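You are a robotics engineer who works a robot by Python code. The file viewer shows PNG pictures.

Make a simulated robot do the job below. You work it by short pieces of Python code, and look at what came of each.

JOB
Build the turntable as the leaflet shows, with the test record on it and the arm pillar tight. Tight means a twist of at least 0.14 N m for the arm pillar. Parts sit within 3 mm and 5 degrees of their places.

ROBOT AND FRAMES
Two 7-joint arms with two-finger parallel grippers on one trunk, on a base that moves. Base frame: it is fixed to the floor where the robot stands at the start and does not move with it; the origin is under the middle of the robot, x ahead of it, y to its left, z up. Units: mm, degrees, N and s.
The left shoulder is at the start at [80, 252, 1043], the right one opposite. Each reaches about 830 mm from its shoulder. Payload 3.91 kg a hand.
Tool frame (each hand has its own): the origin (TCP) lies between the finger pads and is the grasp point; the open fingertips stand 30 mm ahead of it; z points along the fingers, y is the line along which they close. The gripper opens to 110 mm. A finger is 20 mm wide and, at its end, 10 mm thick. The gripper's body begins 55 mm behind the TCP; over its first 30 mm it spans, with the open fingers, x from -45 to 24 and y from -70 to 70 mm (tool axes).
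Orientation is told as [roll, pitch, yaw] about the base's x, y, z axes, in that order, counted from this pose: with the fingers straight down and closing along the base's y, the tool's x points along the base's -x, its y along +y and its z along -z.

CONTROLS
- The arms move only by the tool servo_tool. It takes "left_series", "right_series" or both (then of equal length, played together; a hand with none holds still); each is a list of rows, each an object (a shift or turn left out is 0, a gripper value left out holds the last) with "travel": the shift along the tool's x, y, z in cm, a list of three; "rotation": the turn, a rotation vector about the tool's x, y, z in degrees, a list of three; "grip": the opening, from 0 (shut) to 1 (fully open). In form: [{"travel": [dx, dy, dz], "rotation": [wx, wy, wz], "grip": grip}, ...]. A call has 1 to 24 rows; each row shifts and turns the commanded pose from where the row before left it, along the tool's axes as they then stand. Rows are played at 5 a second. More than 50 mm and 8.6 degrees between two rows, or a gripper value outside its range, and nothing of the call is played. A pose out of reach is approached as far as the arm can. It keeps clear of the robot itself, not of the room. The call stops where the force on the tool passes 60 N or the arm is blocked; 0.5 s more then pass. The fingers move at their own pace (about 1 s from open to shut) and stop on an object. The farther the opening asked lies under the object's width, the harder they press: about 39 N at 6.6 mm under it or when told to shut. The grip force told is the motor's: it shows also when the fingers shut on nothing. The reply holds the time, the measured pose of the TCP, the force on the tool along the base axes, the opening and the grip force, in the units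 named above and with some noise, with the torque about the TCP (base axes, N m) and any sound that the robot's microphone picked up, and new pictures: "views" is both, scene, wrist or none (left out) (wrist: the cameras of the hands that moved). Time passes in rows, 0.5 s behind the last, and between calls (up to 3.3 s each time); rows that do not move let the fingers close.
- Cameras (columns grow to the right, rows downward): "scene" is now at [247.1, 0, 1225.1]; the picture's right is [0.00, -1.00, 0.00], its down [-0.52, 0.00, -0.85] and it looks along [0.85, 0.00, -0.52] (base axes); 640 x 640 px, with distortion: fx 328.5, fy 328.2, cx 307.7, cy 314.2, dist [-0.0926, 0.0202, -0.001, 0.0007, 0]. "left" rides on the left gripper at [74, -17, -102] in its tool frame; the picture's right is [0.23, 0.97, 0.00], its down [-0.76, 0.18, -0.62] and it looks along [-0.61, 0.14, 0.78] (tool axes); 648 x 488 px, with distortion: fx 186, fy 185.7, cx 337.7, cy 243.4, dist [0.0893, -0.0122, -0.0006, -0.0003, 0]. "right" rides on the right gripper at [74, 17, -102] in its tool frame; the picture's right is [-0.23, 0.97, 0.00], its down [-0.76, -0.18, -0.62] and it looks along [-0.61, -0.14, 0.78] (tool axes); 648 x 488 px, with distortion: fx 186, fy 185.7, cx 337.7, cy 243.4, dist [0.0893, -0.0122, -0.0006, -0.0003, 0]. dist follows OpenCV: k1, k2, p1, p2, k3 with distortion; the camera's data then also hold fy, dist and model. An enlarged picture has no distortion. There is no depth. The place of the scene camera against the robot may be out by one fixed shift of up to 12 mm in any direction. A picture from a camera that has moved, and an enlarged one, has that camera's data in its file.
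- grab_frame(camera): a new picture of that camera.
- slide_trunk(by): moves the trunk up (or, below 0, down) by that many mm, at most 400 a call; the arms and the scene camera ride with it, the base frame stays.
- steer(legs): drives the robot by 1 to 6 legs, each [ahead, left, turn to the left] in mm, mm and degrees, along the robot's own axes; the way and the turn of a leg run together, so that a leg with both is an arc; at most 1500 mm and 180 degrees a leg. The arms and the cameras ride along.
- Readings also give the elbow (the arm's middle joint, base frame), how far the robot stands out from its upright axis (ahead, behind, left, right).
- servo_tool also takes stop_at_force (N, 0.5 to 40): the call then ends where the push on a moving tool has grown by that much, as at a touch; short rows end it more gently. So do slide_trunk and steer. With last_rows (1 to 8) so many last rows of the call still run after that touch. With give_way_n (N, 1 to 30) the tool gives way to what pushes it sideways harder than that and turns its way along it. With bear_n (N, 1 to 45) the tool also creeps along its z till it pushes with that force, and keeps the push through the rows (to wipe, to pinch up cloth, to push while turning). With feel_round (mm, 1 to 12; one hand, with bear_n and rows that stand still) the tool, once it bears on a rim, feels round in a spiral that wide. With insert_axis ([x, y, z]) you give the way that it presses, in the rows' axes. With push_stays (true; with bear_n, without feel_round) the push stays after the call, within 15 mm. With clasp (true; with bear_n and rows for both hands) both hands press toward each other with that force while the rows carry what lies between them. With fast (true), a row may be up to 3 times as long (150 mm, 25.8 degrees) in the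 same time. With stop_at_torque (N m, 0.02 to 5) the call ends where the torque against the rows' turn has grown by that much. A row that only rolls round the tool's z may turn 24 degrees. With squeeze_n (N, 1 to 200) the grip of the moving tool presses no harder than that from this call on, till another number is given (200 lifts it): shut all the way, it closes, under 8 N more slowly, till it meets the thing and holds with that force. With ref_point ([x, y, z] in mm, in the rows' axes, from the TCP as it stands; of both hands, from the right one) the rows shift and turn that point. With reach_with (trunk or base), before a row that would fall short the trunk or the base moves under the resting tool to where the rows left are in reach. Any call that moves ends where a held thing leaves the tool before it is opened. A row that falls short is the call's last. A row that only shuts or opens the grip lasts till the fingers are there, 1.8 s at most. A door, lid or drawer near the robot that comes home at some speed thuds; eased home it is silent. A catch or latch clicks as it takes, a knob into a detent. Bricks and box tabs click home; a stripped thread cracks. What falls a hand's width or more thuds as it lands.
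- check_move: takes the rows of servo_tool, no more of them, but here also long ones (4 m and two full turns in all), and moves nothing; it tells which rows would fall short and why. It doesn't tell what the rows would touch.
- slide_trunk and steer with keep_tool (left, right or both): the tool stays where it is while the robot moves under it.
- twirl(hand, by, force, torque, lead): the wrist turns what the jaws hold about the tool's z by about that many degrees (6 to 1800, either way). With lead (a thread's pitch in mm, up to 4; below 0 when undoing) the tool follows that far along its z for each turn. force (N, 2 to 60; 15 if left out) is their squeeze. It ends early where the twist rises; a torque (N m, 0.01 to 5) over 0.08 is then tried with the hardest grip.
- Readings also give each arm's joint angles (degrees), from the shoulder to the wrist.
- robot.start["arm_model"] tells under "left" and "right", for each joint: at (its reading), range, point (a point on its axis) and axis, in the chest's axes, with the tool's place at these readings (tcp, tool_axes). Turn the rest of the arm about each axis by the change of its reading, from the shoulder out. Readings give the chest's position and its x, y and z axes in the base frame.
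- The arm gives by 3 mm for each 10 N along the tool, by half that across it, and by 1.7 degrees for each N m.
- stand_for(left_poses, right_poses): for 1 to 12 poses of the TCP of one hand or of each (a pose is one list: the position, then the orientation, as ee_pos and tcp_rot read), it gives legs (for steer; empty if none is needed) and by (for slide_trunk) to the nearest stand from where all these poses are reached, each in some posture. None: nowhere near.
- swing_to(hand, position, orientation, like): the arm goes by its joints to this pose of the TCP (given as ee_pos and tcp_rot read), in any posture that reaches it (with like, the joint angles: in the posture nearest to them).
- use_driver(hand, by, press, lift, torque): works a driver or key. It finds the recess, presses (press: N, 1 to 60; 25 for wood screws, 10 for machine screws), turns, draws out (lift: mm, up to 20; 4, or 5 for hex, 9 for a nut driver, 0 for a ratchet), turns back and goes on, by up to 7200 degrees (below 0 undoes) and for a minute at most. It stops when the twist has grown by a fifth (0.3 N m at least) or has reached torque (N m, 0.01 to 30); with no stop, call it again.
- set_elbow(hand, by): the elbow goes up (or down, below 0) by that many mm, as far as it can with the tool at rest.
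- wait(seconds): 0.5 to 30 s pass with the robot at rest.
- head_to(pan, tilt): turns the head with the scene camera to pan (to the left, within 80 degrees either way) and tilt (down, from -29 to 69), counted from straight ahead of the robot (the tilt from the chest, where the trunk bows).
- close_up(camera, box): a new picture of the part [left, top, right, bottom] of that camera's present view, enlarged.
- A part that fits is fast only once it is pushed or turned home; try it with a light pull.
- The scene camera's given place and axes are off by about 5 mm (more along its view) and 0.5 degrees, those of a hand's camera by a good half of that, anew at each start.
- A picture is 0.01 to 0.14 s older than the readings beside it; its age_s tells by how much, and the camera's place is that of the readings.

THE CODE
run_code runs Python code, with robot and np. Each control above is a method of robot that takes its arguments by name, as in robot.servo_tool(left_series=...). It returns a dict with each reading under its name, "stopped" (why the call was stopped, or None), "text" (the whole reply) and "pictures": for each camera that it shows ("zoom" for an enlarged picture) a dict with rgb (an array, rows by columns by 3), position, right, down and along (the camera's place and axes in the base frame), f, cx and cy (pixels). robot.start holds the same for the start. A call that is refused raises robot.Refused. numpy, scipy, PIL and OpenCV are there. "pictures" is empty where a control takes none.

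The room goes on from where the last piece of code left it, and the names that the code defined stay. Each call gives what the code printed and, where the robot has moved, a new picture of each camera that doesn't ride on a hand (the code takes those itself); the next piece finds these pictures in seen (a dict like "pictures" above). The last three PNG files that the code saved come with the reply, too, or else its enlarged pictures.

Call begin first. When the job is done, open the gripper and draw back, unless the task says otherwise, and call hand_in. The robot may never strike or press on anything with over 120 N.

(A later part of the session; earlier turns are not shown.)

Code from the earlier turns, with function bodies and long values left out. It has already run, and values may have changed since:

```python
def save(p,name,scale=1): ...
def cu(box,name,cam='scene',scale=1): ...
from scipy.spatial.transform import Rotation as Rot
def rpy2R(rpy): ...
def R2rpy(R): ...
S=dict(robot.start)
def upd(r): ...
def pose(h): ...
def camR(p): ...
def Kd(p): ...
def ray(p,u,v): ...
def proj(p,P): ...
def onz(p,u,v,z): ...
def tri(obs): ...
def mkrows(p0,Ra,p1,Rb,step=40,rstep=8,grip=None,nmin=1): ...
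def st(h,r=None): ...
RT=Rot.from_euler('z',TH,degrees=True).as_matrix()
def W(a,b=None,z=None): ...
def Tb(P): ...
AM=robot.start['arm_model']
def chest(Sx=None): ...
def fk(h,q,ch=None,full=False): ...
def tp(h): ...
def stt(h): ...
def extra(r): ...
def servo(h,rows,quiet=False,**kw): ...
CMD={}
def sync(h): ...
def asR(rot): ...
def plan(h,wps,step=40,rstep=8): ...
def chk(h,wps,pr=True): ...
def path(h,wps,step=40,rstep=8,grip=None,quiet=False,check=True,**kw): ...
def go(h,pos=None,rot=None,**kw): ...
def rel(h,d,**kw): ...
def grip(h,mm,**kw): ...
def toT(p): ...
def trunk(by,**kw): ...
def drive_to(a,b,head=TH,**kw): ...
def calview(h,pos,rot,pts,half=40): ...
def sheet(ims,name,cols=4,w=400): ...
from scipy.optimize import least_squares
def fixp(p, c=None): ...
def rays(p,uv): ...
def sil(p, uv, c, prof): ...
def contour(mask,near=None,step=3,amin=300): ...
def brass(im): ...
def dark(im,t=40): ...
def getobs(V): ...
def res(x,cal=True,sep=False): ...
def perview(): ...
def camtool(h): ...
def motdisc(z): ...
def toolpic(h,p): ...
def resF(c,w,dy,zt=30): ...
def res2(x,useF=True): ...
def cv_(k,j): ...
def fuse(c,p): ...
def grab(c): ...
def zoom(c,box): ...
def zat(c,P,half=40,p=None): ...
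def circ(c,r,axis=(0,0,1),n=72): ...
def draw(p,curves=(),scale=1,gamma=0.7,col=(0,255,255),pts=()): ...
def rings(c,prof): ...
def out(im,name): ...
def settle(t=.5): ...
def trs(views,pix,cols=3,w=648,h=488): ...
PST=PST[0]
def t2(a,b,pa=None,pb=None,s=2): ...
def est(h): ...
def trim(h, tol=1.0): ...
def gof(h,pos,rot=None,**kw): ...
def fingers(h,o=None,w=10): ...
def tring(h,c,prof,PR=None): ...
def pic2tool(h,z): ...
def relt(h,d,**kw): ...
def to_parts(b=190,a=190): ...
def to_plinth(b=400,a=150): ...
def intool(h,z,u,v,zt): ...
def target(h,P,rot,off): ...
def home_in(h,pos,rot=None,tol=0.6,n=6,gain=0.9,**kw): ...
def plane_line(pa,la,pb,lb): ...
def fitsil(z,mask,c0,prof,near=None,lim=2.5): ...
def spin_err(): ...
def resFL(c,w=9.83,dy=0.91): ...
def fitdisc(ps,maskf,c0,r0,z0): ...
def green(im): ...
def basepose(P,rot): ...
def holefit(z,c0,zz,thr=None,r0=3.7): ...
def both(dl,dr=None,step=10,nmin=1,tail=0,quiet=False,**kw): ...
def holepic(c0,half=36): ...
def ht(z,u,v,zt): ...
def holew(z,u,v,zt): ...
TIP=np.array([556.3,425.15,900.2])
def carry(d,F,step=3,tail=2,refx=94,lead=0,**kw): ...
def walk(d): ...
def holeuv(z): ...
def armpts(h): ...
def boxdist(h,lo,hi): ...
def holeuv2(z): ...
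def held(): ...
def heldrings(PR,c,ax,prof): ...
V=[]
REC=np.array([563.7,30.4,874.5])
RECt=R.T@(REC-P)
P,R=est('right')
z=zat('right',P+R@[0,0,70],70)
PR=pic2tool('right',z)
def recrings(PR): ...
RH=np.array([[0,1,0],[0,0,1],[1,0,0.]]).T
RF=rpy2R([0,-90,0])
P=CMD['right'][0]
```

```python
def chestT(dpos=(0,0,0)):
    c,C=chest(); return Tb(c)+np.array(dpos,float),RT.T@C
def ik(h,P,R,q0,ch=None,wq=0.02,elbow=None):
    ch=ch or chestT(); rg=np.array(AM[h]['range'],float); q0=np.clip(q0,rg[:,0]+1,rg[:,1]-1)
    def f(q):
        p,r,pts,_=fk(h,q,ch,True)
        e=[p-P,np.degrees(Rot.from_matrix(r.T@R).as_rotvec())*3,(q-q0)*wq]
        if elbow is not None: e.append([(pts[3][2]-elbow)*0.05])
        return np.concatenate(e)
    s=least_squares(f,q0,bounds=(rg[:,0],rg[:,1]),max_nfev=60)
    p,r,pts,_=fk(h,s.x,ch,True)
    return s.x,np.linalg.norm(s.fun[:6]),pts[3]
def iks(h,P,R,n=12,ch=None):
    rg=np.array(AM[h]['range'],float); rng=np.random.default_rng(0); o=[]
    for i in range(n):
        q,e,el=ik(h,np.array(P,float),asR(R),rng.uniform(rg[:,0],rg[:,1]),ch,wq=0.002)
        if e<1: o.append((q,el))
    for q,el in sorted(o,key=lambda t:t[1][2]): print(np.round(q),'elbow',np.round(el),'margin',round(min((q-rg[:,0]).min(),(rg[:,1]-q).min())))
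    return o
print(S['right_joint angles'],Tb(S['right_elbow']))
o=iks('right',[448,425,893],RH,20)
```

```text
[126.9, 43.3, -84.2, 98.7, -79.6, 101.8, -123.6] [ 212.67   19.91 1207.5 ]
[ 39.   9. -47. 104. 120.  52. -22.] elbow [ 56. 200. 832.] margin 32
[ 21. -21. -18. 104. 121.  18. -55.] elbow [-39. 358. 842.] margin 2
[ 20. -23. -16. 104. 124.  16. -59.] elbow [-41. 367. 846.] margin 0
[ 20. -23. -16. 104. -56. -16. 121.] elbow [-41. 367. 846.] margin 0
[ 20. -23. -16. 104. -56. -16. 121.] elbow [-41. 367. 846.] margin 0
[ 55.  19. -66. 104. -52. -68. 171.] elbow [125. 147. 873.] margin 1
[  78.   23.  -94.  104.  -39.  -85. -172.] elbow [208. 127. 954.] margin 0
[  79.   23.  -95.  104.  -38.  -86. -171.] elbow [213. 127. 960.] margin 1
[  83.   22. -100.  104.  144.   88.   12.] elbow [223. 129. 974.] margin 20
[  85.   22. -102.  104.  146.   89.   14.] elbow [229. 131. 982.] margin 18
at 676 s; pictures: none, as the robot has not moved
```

```python
RH2=np.array([[0,-1,0],[0,0,-1],[1,0,0.]]).T
print(np.linalg.det(RH2))
q0=np.array(S['right_joint angles'])
q1,e,el=ik('right',np.array([430,330,1000.]),RH2,np.array([90,25,-95,100,-40,-80,5.]));print(q1,e,el)
def jpath(h,q0,q1,n=24):
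    ch=chestT(); return [fk(h,q0+(q1-q0)*t,ch) for t in np.linspace(0,1,n+1)[1:]]
JP=jpath('right',q0,q1,20)
for P,R in JP[1::2]:
    c=circ(P+R@RECt,87.5,R[:,1]); print(P,'z axis',R[:,2],'rec min',c.min(0),'max',c.max(0))
def rows_for(h,wps):
    p,R=CMD[h];rows=[]
    for P,Rn in wps:
        rows.append({'travel':(R.T@(P-p)/10).tolist(),'rotation':np.degrees(Rot.from_matrix(R.T@Rn).as_rotvec()).tolist()});p,R=P,Rn
    return rows
print(robot.check_move(right_series=rows_for('right',JP+[(np.array([448,425,960.]),RH2),(np.array([448,425,893.]),RH2)]))['text'])
```

```text
1.0
[ 89.23  42.07 -91.96 128.01 -27.68 -86.46   3.2 ] 0.005294311437141617 [ 194.62   26.37 1030.95]
[ 403.21  322.07 1057.85] z axis [ 0.02  0.3  -0.95] rec min [318.92 324.71 870.68] max [ 491.18  385.95 1037.38]
[ 397.14  384.93 1049.4 ] z axis [ 0.03  0.58 -0.81] rec min [319.19 389.87 887.32] max [ 480.33  506.86 1034.15]
[ 391.51  435.65 1056.15] z axis [ 0.06  0.8  -0.6 ] rec min [328.6  444.32 923.73] max [ 465.45  601.02 1057.64]
[ 391.48  469.53 1071.89] z axis [ 0.13  0.93 -0.35] rec min [355.33 483.79 961.14] max [ 454.38  657.85 1106.43]
[ 399.48  484.25 1088.55] z axis [ 0.25  0.96 -0.11] rec min [395.21 503.68 993.53] max [ 458.67  674.67 1160.72]
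[ 414.41  479.85 1098.07] z axis [0.43 0.9  0.08] rec min [ 423.57  498.61 1020.56] max [ 499.01  657.05 1194.97]
[ 431.73  458.4  1094.35] z axis [0.63 0.75 0.19] rec min [ 441.22  464.16 1038.6 ] max [ 560.05  616.08 1193.56]
[ 444.65  423.37 1074.88] z axis [0.82 0.54 0.21] rec min [ 456.99  402.22 1042.36] max [ 611.02  560.74 1153.53]
[ 445.95  379.07 1041.49] z axis [0.95 0.28 0.13] rec min [ 464.16  323.94 1028.79] max [ 635.49  493.82 1083.57]
[ 430.  330. 1000.] z axis [1. 0. 0.] rec min [ 451.57  241.81 1000.  ] max [ 626.53  416.73 1000.01]
every row is in reach
at 676 s; pictures: scene
```

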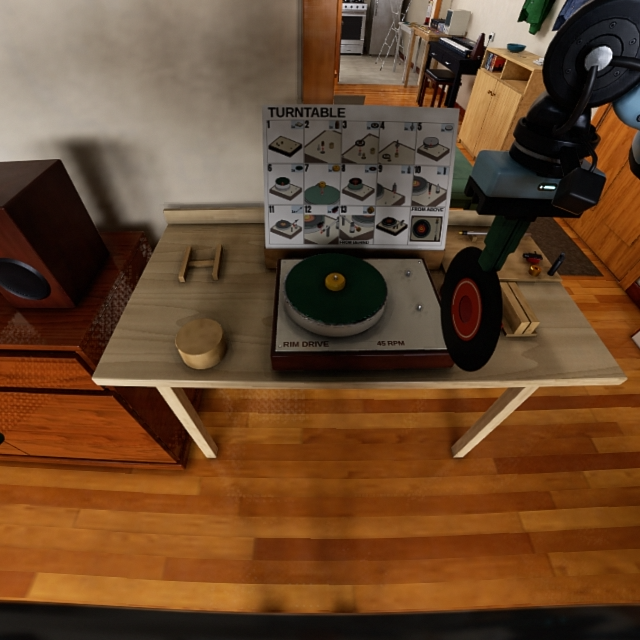

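```python
def bump(JP,amp):
    n=len(JP); return [(P+[0,0,amp*min(1,(i+1)/n*8)*min(1,(n-1-i)/n*3)],R) for i,(P,R) in enumerate(JP)]
print(robot.check_move(right_series=rows_for('right',bump(JP,30)))['text'])
def follow(h,wps,chunk=24,**kw):
    for i in range(0,len(wps),chunk):
        w=wps[i:i+chunk]; r=servo(h,rows_for(h,w),**kw); CMD[h]=w[-1]
        if r['stopped'] or 'out of reach' in r['text']: sync(h); return r
        print(S[h+'_joint angles'])
    return r
r=follow('right',bump(jpath('right',q0,q1,48),30))
settle();P,R=est('right');print(P,R)
```

```text
every row is in reach
right: T [ 399.54  481.56 1118.  ] rpy [ 69.7  71.6 -34.1] F [ 0.31  1.27 -0.2 ] Tq [-0.03  0.01  0.01] open 0.4 gf 39.0 
[102.1, 42.2, -75.6, 113.9, -75.5, 16.3, -38.8]
right: T [428.08 328.83 999.9 ] rpy [-90.1  -0.1  89.7] F [ 0.06  0.44 -0.9 ] Tq [-0.02  0.02  0.  ] open 0.5 gf 39.3 
[90.9, 42.4, -93.9, 128.4, -27.5, -87.2, 4.6]
[428.13 329.53 999.18] [[-0.  0.  1.]
 [-1. -0. -0.]
 [ 0. -1.  0.]]
at 688 s; pictures: scene
```

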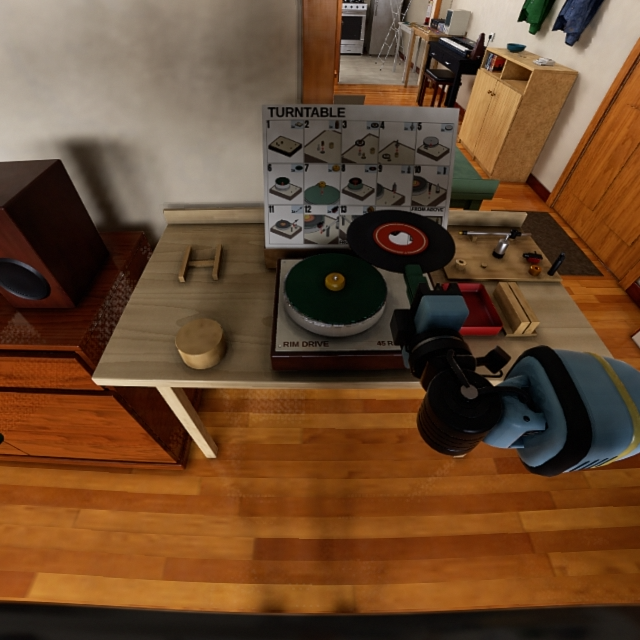

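```python
RECt=np.array([0.7,0,109.0])
def recpose(zc,th):
    R=Rot.from_euler('y',th,degrees=True).as_matrix()@RH2
    return np.array([TIP[0],TIP[1],zc])-R@RECt,R
go('right',*recpose(925,0),step=15);settle();home_in('right',*recpose(925,0),tol=1,n=2)
print(S['right_joint angles'],Tb(S['right_elbow']))
chk('left',[([420,680,1060],[0,-10,-50]),([490,600,990],[0,-28,-70])])
path('left',[([420,680,1060],[0,-10,-50]),([490,600,990],[0,-28,-70])],step=25);settle()
def recview():
    PR=est('right'); zl=zat('left',[556,425,905],60); zs=zat('scene',[540,425,905],55)
    ov=recrings(PR)+rings(TIP,[(894,16)])
    return zl,zs,ov,PR
zl,zs,ov,PR=recview()
out(draw(zl,ov,1.5),'a.png');out(draw(zs,ov,1.3),'b.png')
```

```text
right: T [446.98 425.52 923.5 ] rpy [-90.2   0.1  89.9] F [-0.6   0.85 -0.3 ] Tq [ 0.01  0.07 -0.01] open 0.5 gf 39.1 
home_in 1 err [-0.02 -0.94  0.69] [-90.14   0.14  90.  ]
[84.9, 23.3, -97.2, 108.9, -33.4, -89.4, 8.0] [227.39 123.43 986.1 ]
every row is in reach
left: T [489.25 598.57 991.1 ] rpy [ -0.1 -28.  -70. ] F [0.09 0.66 0.2 ] Tq [-0.01 -0.04 -0.02] open 110.0 gf 0.0
at 696 s; pictures: scene, a.png, b.png
```

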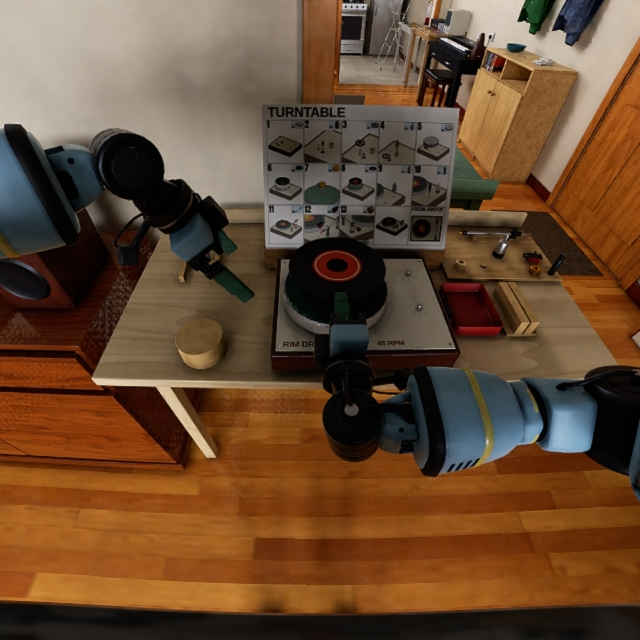

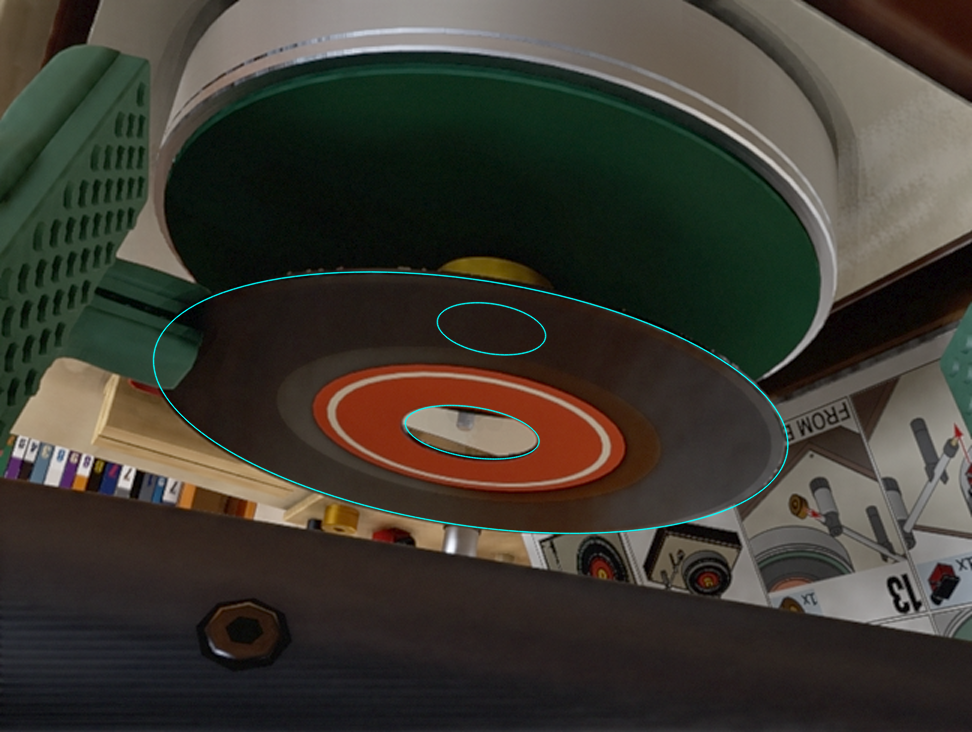

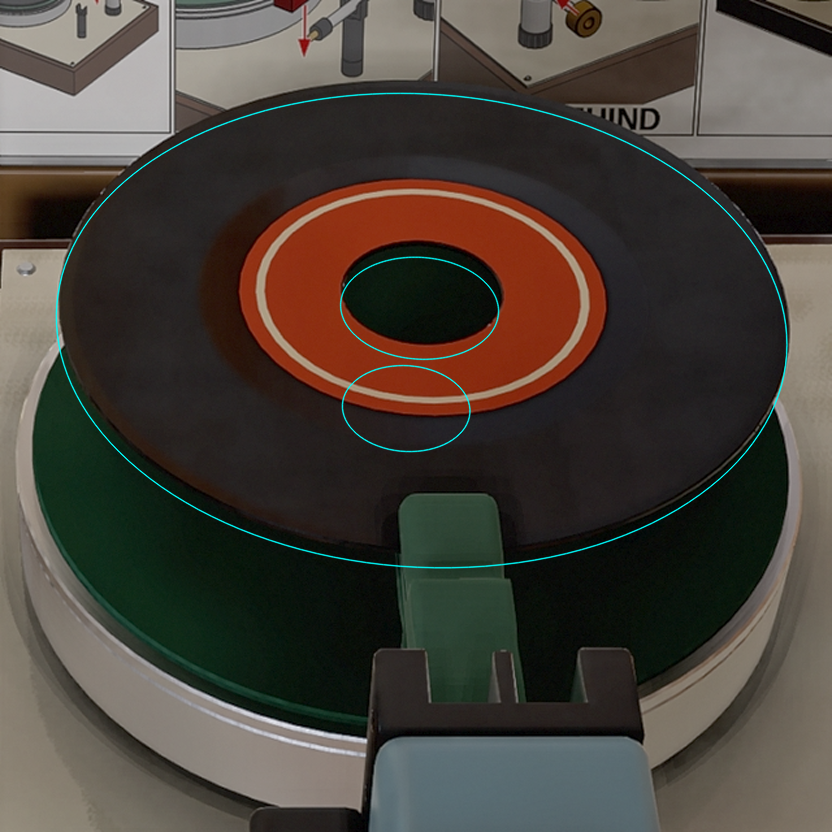

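```python
go('right',*recpose(904,4.3),step=5,rstep=1,stop_at_force=3);settle();home_in('right',*recpose(902,4.3),tol=.6,n=4,stop_at_force=3)
zl,zs,ov,PR=recview();a=draw(zl,ov)
r=rel('right',[0,0,-12],step=1,stop_at_force=2.5,check=False);settle()
zl,zs,ov,PR=recview();print(PR[0]+PR[1]@RECt)
sheet([a,draw(zl,ov)],'a.png',2,900)
```

```text
right: T [447.55 423.81 913.1 ] rpy [-85.8  -0.1  89.9] F [ 0.32 -0.32  0.5 ] Tq [-0.03  0.05 -0.01] open 0.5 gf 39.4 
home_in 2 err [-0.47  0.26 -0.62] [-85.74   0.06  89.96]
right: T [447.68 425.01 898.9 ] rpy [-85.9  -0.1  89.9] F [-0.54  0.35 -0.8 ] Tq [0.01 0.06 0.03] open 0.5 gf 38.9 
[556.55 425.18 889.86]
at 703 s; pictures: scene, a.png
```

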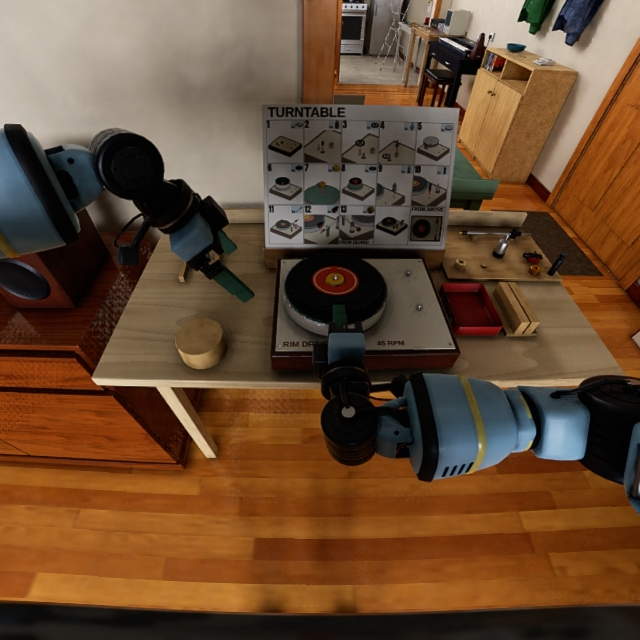

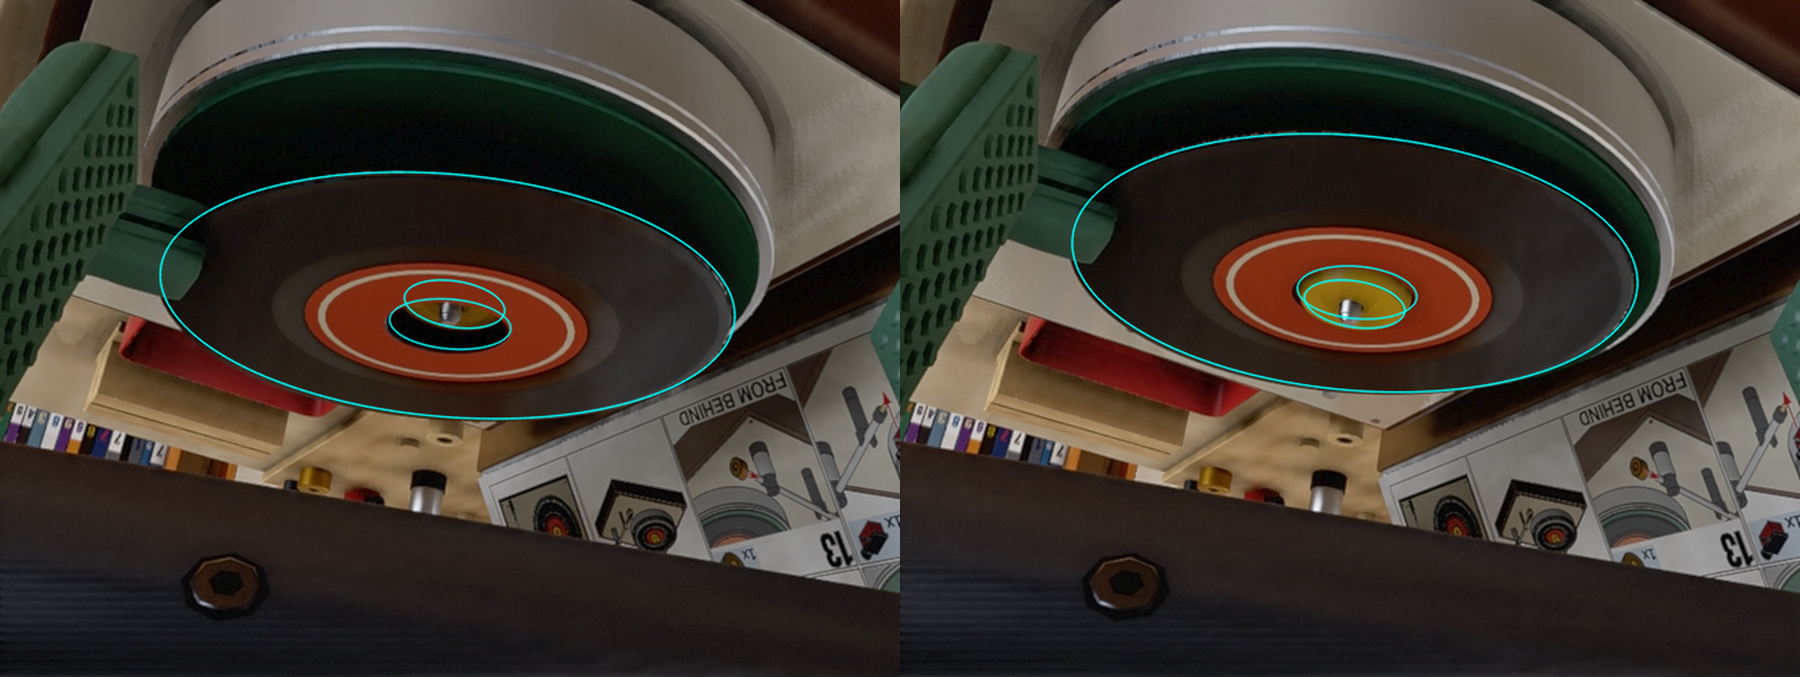

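```python
grip('right',5.5);servo('right',[{}]*2)
zl=zat('left',[556,425,895],60);a=draw(zl)
r=rel('right',[-5,0,0],step=0.7,stop_at_force=4,check=False)
r=rel('right',[-2,0,-2.5],step=0.7,stop_at_force=2.5,check=False)
r=rel('right',[-10,0,0],step=1,stop_at_force=4,check=False)
zl=zat('left',[556,425,895],60);b=draw(zl,[circ([TIP[0],TIP[1],881.3],r_) for r_ in(87.5,19)])
sheet([a,b],'a.png',2,900)
```

```text
right: T [447.64 425.11 899.  ] rpy [-85.8  -0.1  89.9] F [-0.51  0.57  0.  ] Tq [-0.05  0.03  0.03] open 4.8 gf 0.3 
right: T [447.64 425.11 898.9 ] rpy [-85.8  -0.1  89.9] F [-0.1   0.28 -0.3 ] Tq [ 0.01  0.03 -0.01] open 4.8 gf 0.0 
right: T [442.36 426.4  899.3 ] rpy [-85.8  -0.1  89.9] F [-0.44  0.06 -0.2 ] Tq [-0.02  0.03 -0.03] open 4.8 gf 0.2 
right: T [440.34 425.51 895.7 ] rpy [-85.8  -0.1  89.9] F [-0.06 -0.13 -1.1 ] Tq [0.03 0.02 0.02] open 4.8 gf 0.4 
right: T [429.71 425.75 895.6 ] rpy [-85.8  -0.1  89.9] F [ 0.06 -0.19  0.8 ] Tq [0.   0.   0.01] open 4.8 gf 0.1
at 710 s; pictures: scene, a.png
```

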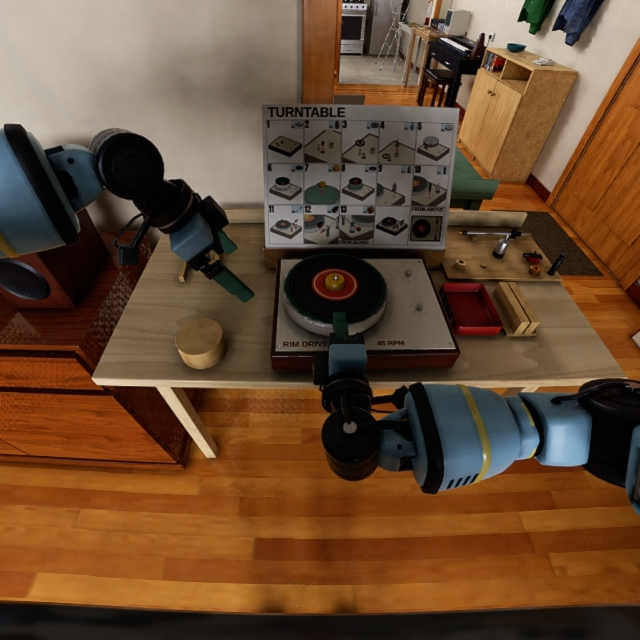

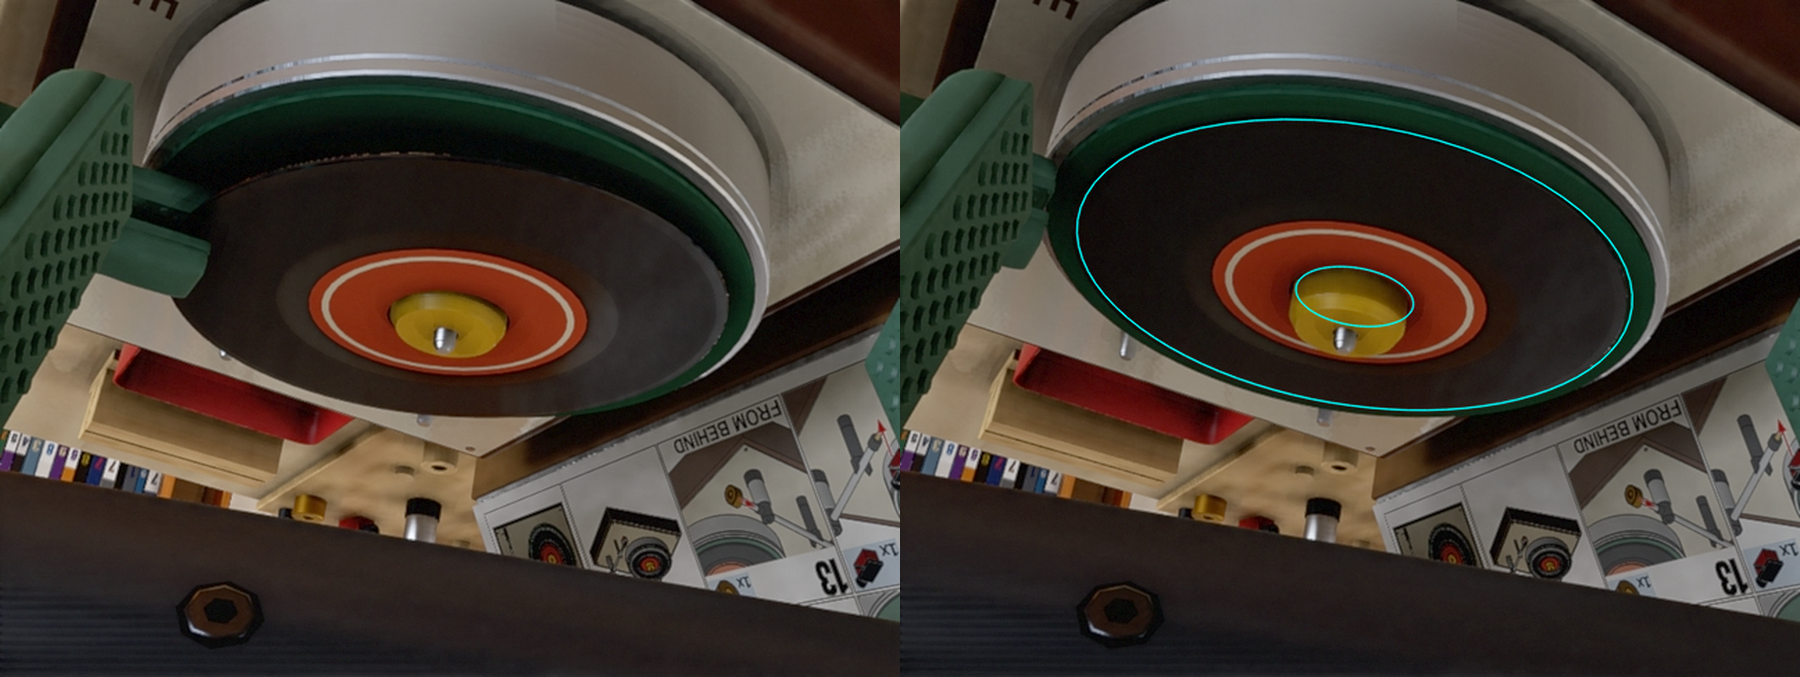

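```python
rel('right',[-25,0,15],step=10,quiet=True)
path('left',[([420,700,1070],[0,-10,-40]),([300,780,1100],[0,0,-20])],quiet=True)
go('right',[430,330,1000],RH2,quiet=True)
qa=np.array(S['right_joint angles'])
JB=bump(jpath('right',qa,q0,48),0)
print(robot.check_move(right_series=rows_for('right',JB[1::2]))['text'])
r=follow('right',JB);settle();sync('right')
```

```text
every row is in reach
right: T [ 400.02  481.41 1088.9 ] rpy [ 66.2  72.  -38.2] F [-0.7   0.82 -0.5 ] Tq [ 0.03 -0.02 -0.01] open 4.8 gf 0.1 
[129.8, 39.5, -115.8, 113.3, -107.0, -13.0, 3.7]
right: T [ 393.92  422.11 1056.1 ] rpy [ 43.3  23.  -26.8] F [0.03 0.22 0.1 ] Tq [ 0.03 -0.01 -0.02] open 4.8 gf 0.0 
   >> right hand out of reach, approached as far as the arm can: row 12 (row 12: joint 3, 5 at its end (1 is at the shoulder); short by 13.0 mm and 5.0 degrees)
at 723 s; pictures: scene
```

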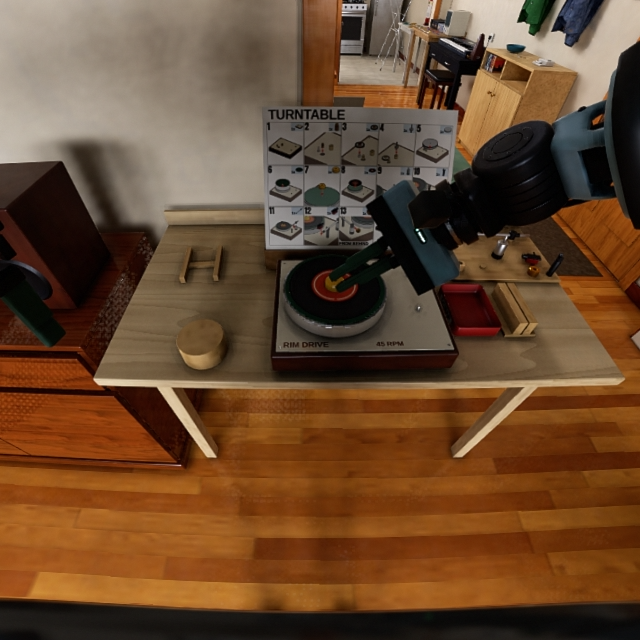

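```python
print(S['right_joint angles'],Tb(S['right_elbow']))
def swing(h,P,rot,like=None):
    bp=basepose(P,rot); kw={} if like is None else {'like':[float(x) for x in like]}
    r=upd(robot.swing_to(hand=h,position=[float(x) for x in bp[:3]],orientation=[float(x) for x in bp[3:]],**kw));extra(r);settle();sync(h);stt(h);print(S[h+'_joint angles']);return r
swing('right',[380,270,1090],[0,0,0],q0)
```

```text
[160.1, 23.6, -147.2, 106.7, -162.5, -29.5, 27.8] [ 193.91  109.07 1356.9 ]
right: T [ 379.99  270.24 1090.6 ] rpy [0.  0.1 0.2] F [ 0.76  0.25 -0.2 ] Tq [ 0.   -0.04 -0.05] open 4.8 gf 0.1 
[127.8, 43.0, -83.1, 103.4, -77.6, 102.7, -118.5]
at 728 s; pictures: scene
```

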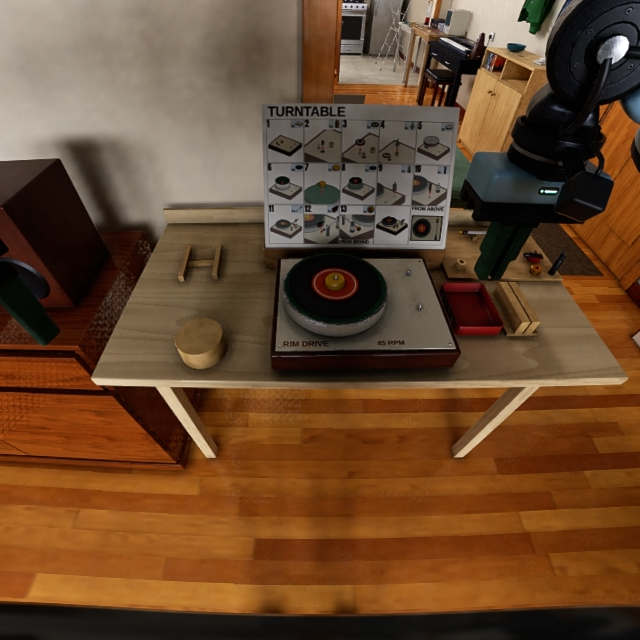

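```python
go('left',[240,780,1120],[0,0,-20],quiet=True)
grip('right',40)
drive_to(185,200)
r=upd(robot.head_to(pan=0,tilt=50))
stt('left');stt('right')
V=[]
for pos,rot in [([590,262,905],[0,-30,0]),([626,230,905],[0,-30,80]),([626,262,905],[0,0,-90])]:
    go('right',pos,rot,quiet=True,step=25);settle();V.append(zat('right',PST-[0,0,4],26))
sheet([draw(v,rings(PST,[(840,4),(852,3)])) for v in V],'a.png',3,648)
out(draw(V[0],scale=3)[400:1100,600:1400],'b.png')
```

```text
right: T [ 380.31  270.24 1090.4 ] rpy [0.  0.1 0.2] F [-0.35  0.41 -0.6 ] Tq [-0.03  0.04 -0.05] open 39.9 gf 0.0 
robot at [184.48 200.6    0.  ] -19.4 None stands out [535.0, 286.0, 620.0, 528.0]
left: T [ 522.95  497.23 1121.9 ] rpy [  0.    0.2 -20.1] F [ 0.44 -0.7   0.7 ] Tq [-0.03  0.01  0.  ] open 110.0 gf 0.1 
right: T [ 663.62  -13.32 1089.8 ] rpy [-0.1  0.1 -0. ] F [-0.22  0.98 -0.6 ] Tq [-0.03  0.02 -0.01] open 39.9 gf 0.1
at 745 s; pictures: scene, a.png, b.png
```

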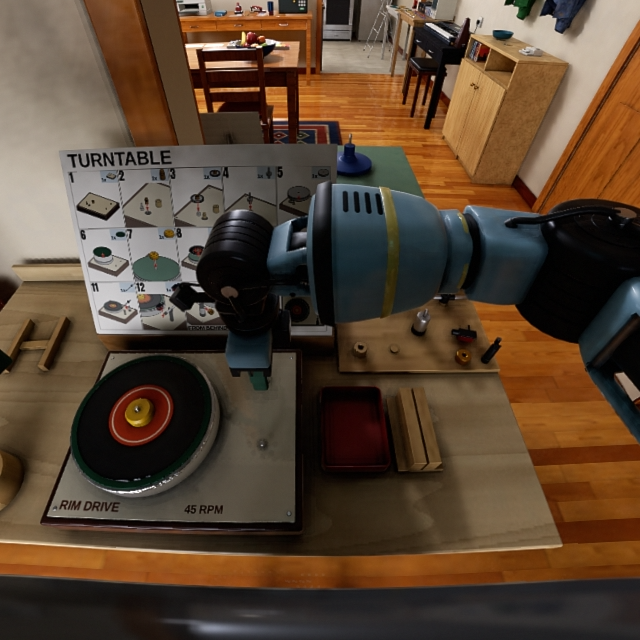

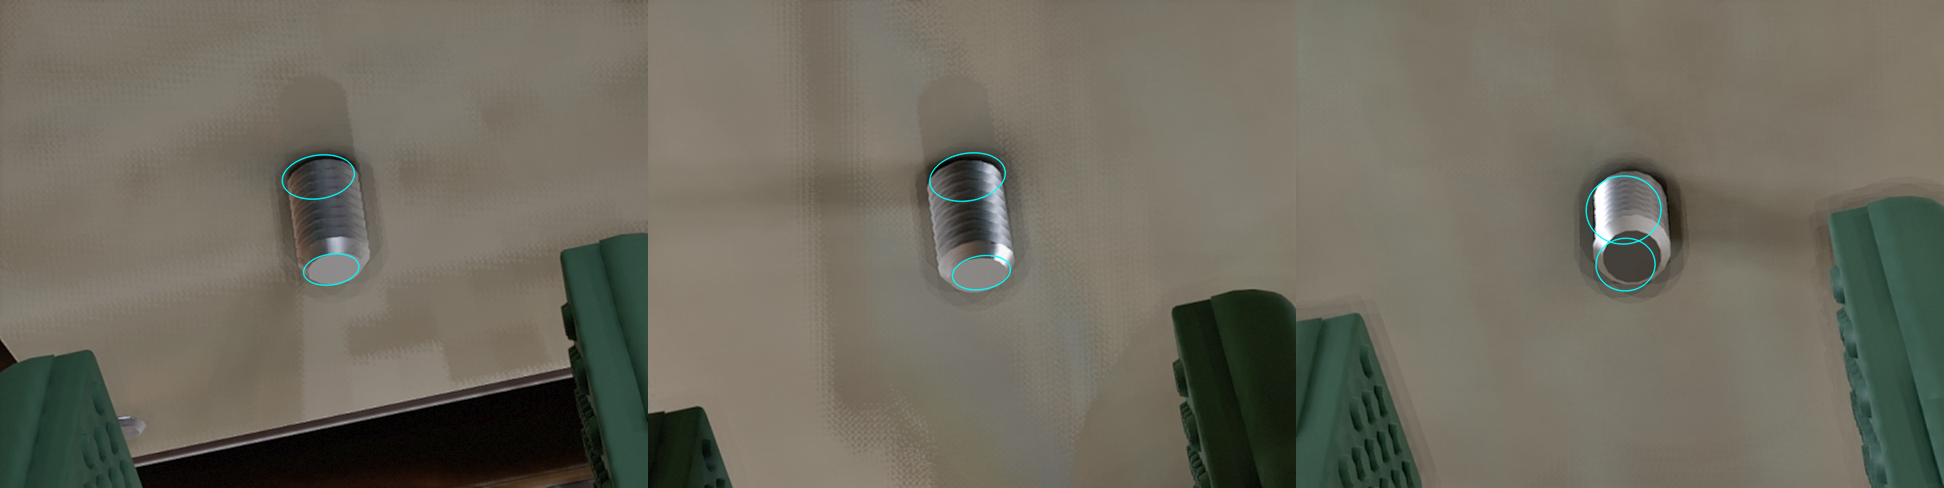

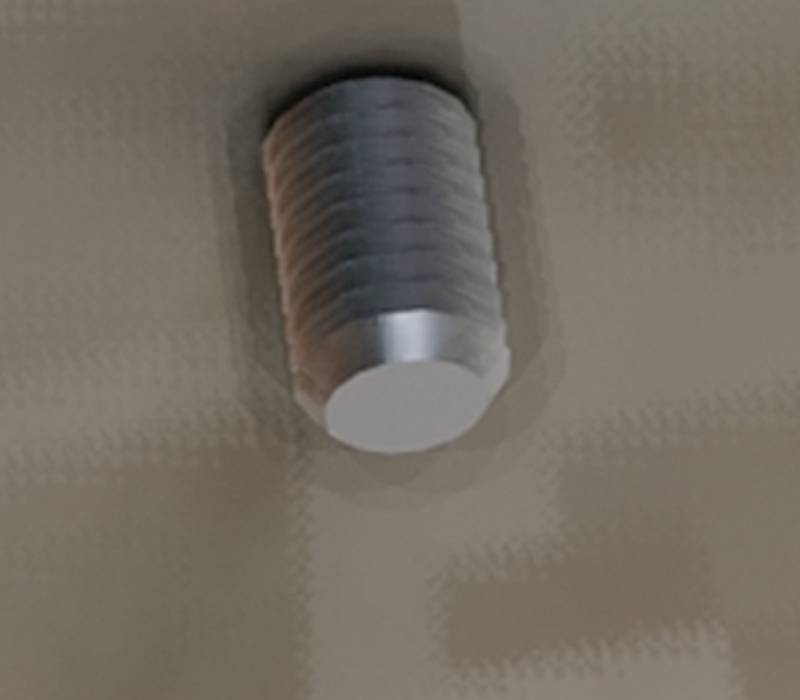

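```python
p_=trs(V,[(333,270),(980,272),(1629,258)]);print(p_,PST);PST=(PST+p_[0])/2
PILP=np.array([764.8,-22.6,853.6])
PPROF=[(787,13.5),(799,13.5),(833,11.6),(853.6,2)]
path('right',[([620,200,960],[0,0,-60]),([764.8,-22.6,920],[0,0,0])],quiet=True);settle()
go('right',[764.8,-22.6,890],[0,0,0],quiet=True);settle();home_in('right',[764.8,-22.6,890],[0,0,0],tol=1,n=3)
rel('right',[0,0,-56],step=8,stop_at_force=4,check=False);settle();home_in('right',[764.8,-22.6,833.5],[0,0,0],tol=.7,n=3,stop_at_force=4)
z=zat('right',[764.8,-22.6,825],55)
out(draw(z,rings(PILP,PPROF)+fingers('right'),1.5),'a.png')
```

```text
(array([627.01, 261.13, 851.73]), array([0.2 , 0.21, 0.19])) [626.63 260.82 851.97]
home_in 2 err [-0.98 -0.08  0.87] [0.22 0.23 0.14]
right: T [764.07 -24.53 836.1 ] rpy [0.1 0.2 0.1] F [-0.54  0.66  0.7 ] Tq [-0.   -0.05 -0.03] open 39.9 gf 0.1 
home_in 2 err [0.25 1.56 1.07] [-0.05 -0.17  0.06]
at 759 s; pictures: scene, a.png
```

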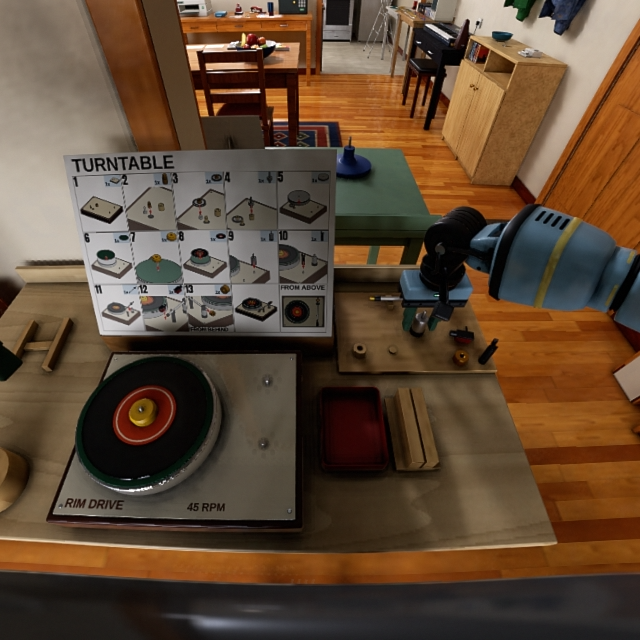

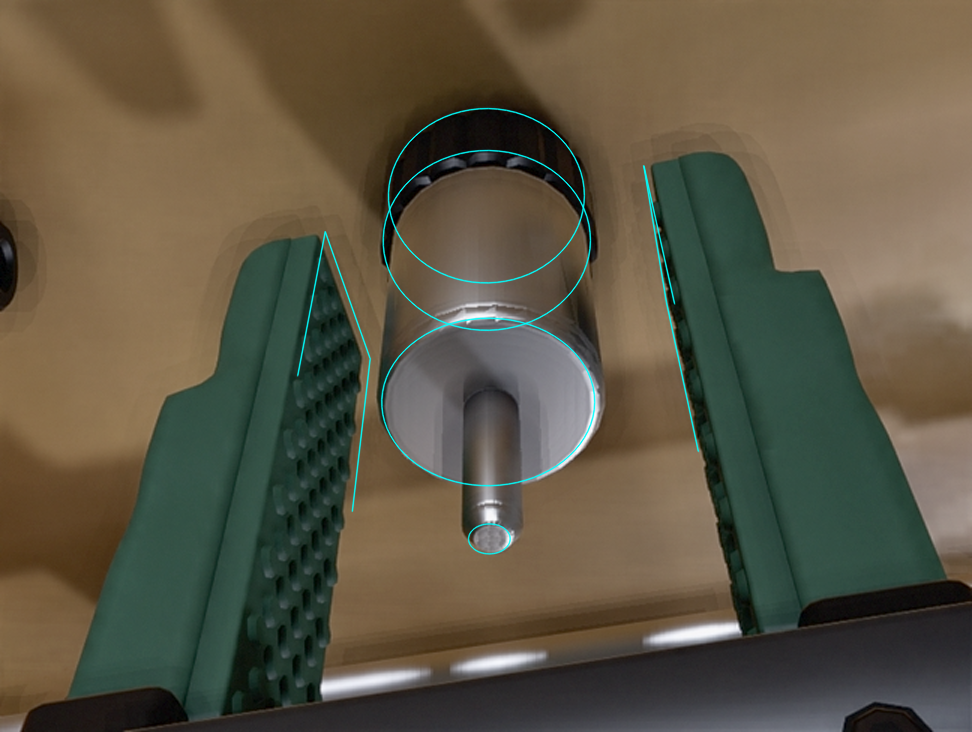

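```python
rel('right',[-0.2,-1.2,0],check=False,quiet=True);settle()
grip('right',0,squeeze_n=30); servo('right',[{}]*2)
z=zat('right',[764.8,-22.6,825],55);PR=pic2tool('right',z);PILt=PR[1].T@(PILP-PR[0]);print(PILt)
a=draw(z,rings(PILP,PPROF))
rel('right',[0,0,90],step=15,quiet=True)
path('right',[([680,100,950],[0,0,0]),([PST[0],PST[1],930],[0,0,0])],quiet=True,step=30);settle()
home_in('right',[PST[0],PST[1],930],[0,0,0],tol=1,n=2)
z=zat('right',[PST[0],PST[1],895],55);PR=pic2tool('right',z)
PPt=[(PILt[2]+853.6-zz,r) for zz,r in PPROF]
b=draw(z,rings(PST,[(840,4),(852,3)])+tring('right',[PILt[0],0],PPt,PR))
sheet([a,b],'a.png',2,900)
```

```text
right: T [764.54 -22.79 833.8 ] rpy [-0.1 -0.1 -0.3] F [-0.35 -0.22  0.1 ] Tq [-0.01 -0.   -0.01] open 23.9 gf 26.7 
right: T [764.54 -22.79 833.8 ] rpy [ 0.  -0.1 -0.3] F [-0.19  0.89 -0.3 ] Tq [ 0.    0.02 -0.04] open 23.9 gf 26.3 
[ -0.22   0.05 -20.1 ]
home_in 1 err [-0.37  0.05  0.04] [0.01 0.33 0.1 ]
at 769 s; pictures: scene, a.png
```

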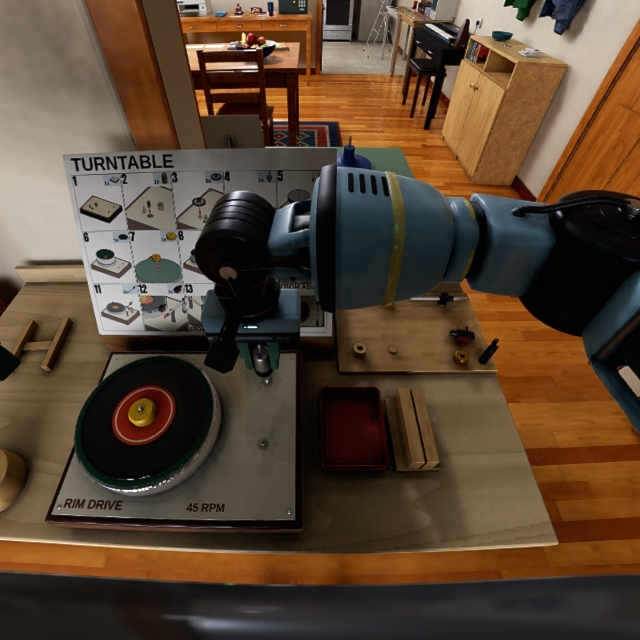

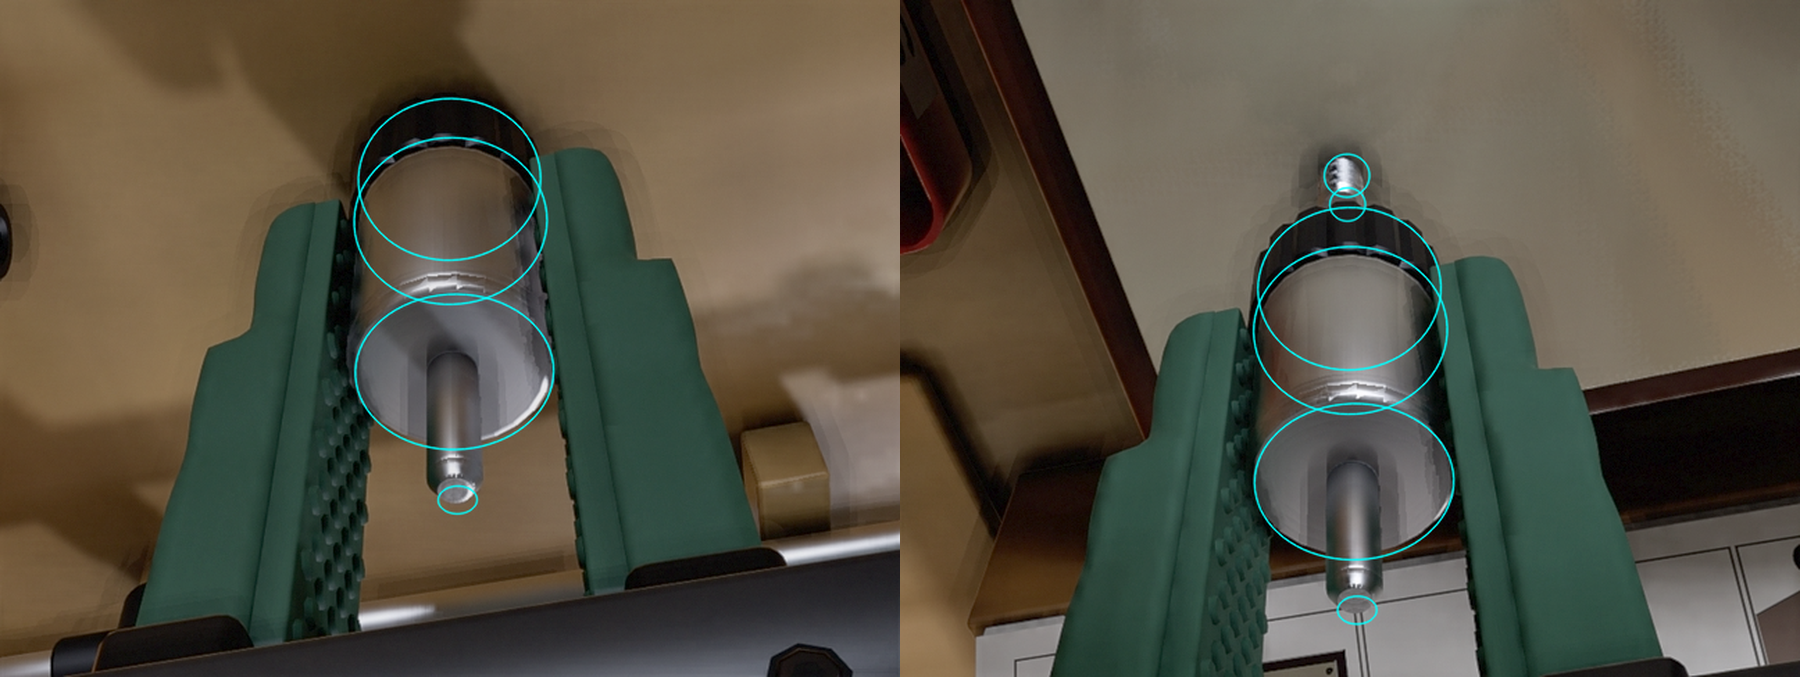

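```python
rel('right',[0,0,-27],step=6,stop_at_force=3,check=False,quiet=True);settle()
home_in('right',[PST[0]+0.1,PST[1],902.5],[0,0,0],n=5,tol=.45)
r=rel('right',[0,0,-18],step=1,stop_at_force=4,check=False);settle()
P,R=est('right');print(P,'bottom',P[2]-46.6)
z=zat('right',[PST[0],PST[1],860],45);PR=pic2tool('right',z)
out(draw(z,rings(PST,[(840,14),(852,14)]),1.3),'a.png')
```

```text
home_in 1 err [ 0.12 -0.31 -0.33] [-0.03 -0.11  0.06]
   >> stopped in row 13 (right hand): the force on the tool changed by as much as was asked; the commanded pose now lies on the row's line, as far along as the tool got
right: T [626.25 260.05 891.4 ] rpy [ 0.  -0.2  0.1] F [-0.35 -0.85 -0.1 ] Tq [-0.01 -0.03  0.02] open 23.9 gf 26.9 STOP:stopped in row 13 (right hand): the force on the tool changed by as much as was asked; the commanded pose now lies on the row's line, as far along as the tool got
[627.39 260.23 891.6 ] bottom 844.9952079999952
at 775 s; pictures: scene, a.png
```

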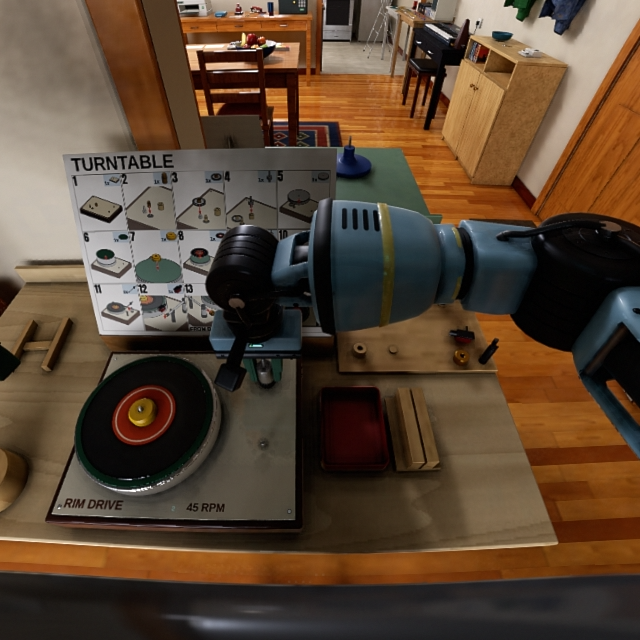

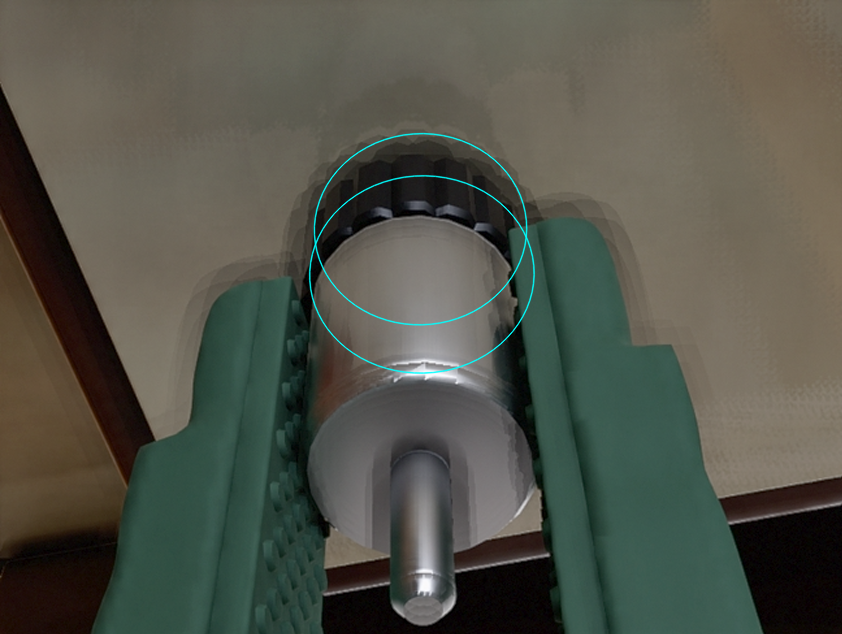

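```python
rel('right',[0,0,-1.2],step=.6,check=False);settle()
r=upd(robot.twirl(hand='right',by=360,force=20,torque=0.22,lead=1.25));extra(r);stt('right');sync('right');print(S['right_joint angles'])
z=zat('right',[PST[0],PST[1],875],55)
out(draw(z,rings(PST,[(840,14),(886,11.6),(906.6,2)]),1.3),'a.png')
```

```text
right: T [626.25 260.05 891.4 ] rpy [ 0.  -0.1  0.1] F [-2.21 -1.27  2.4 ] Tq [-0.03  0.06 -0.03] open 23.9 gf 27.1 
   >> fingers rolled: 360.0
   >> strokes: 3
right: T [626.12 260.43 890.5 ] rpy [   0.3    0.  -179.7] F [ 0.6   0.73 -0.1 ] Tq [-0.01  0.01  0.  ] open 38.1 gf 0.0 
[101.5, 2.6, -86.7, 87.7, -103.9, 92.4, 83.4]
at 794 s; pictures: scene, a.png
```

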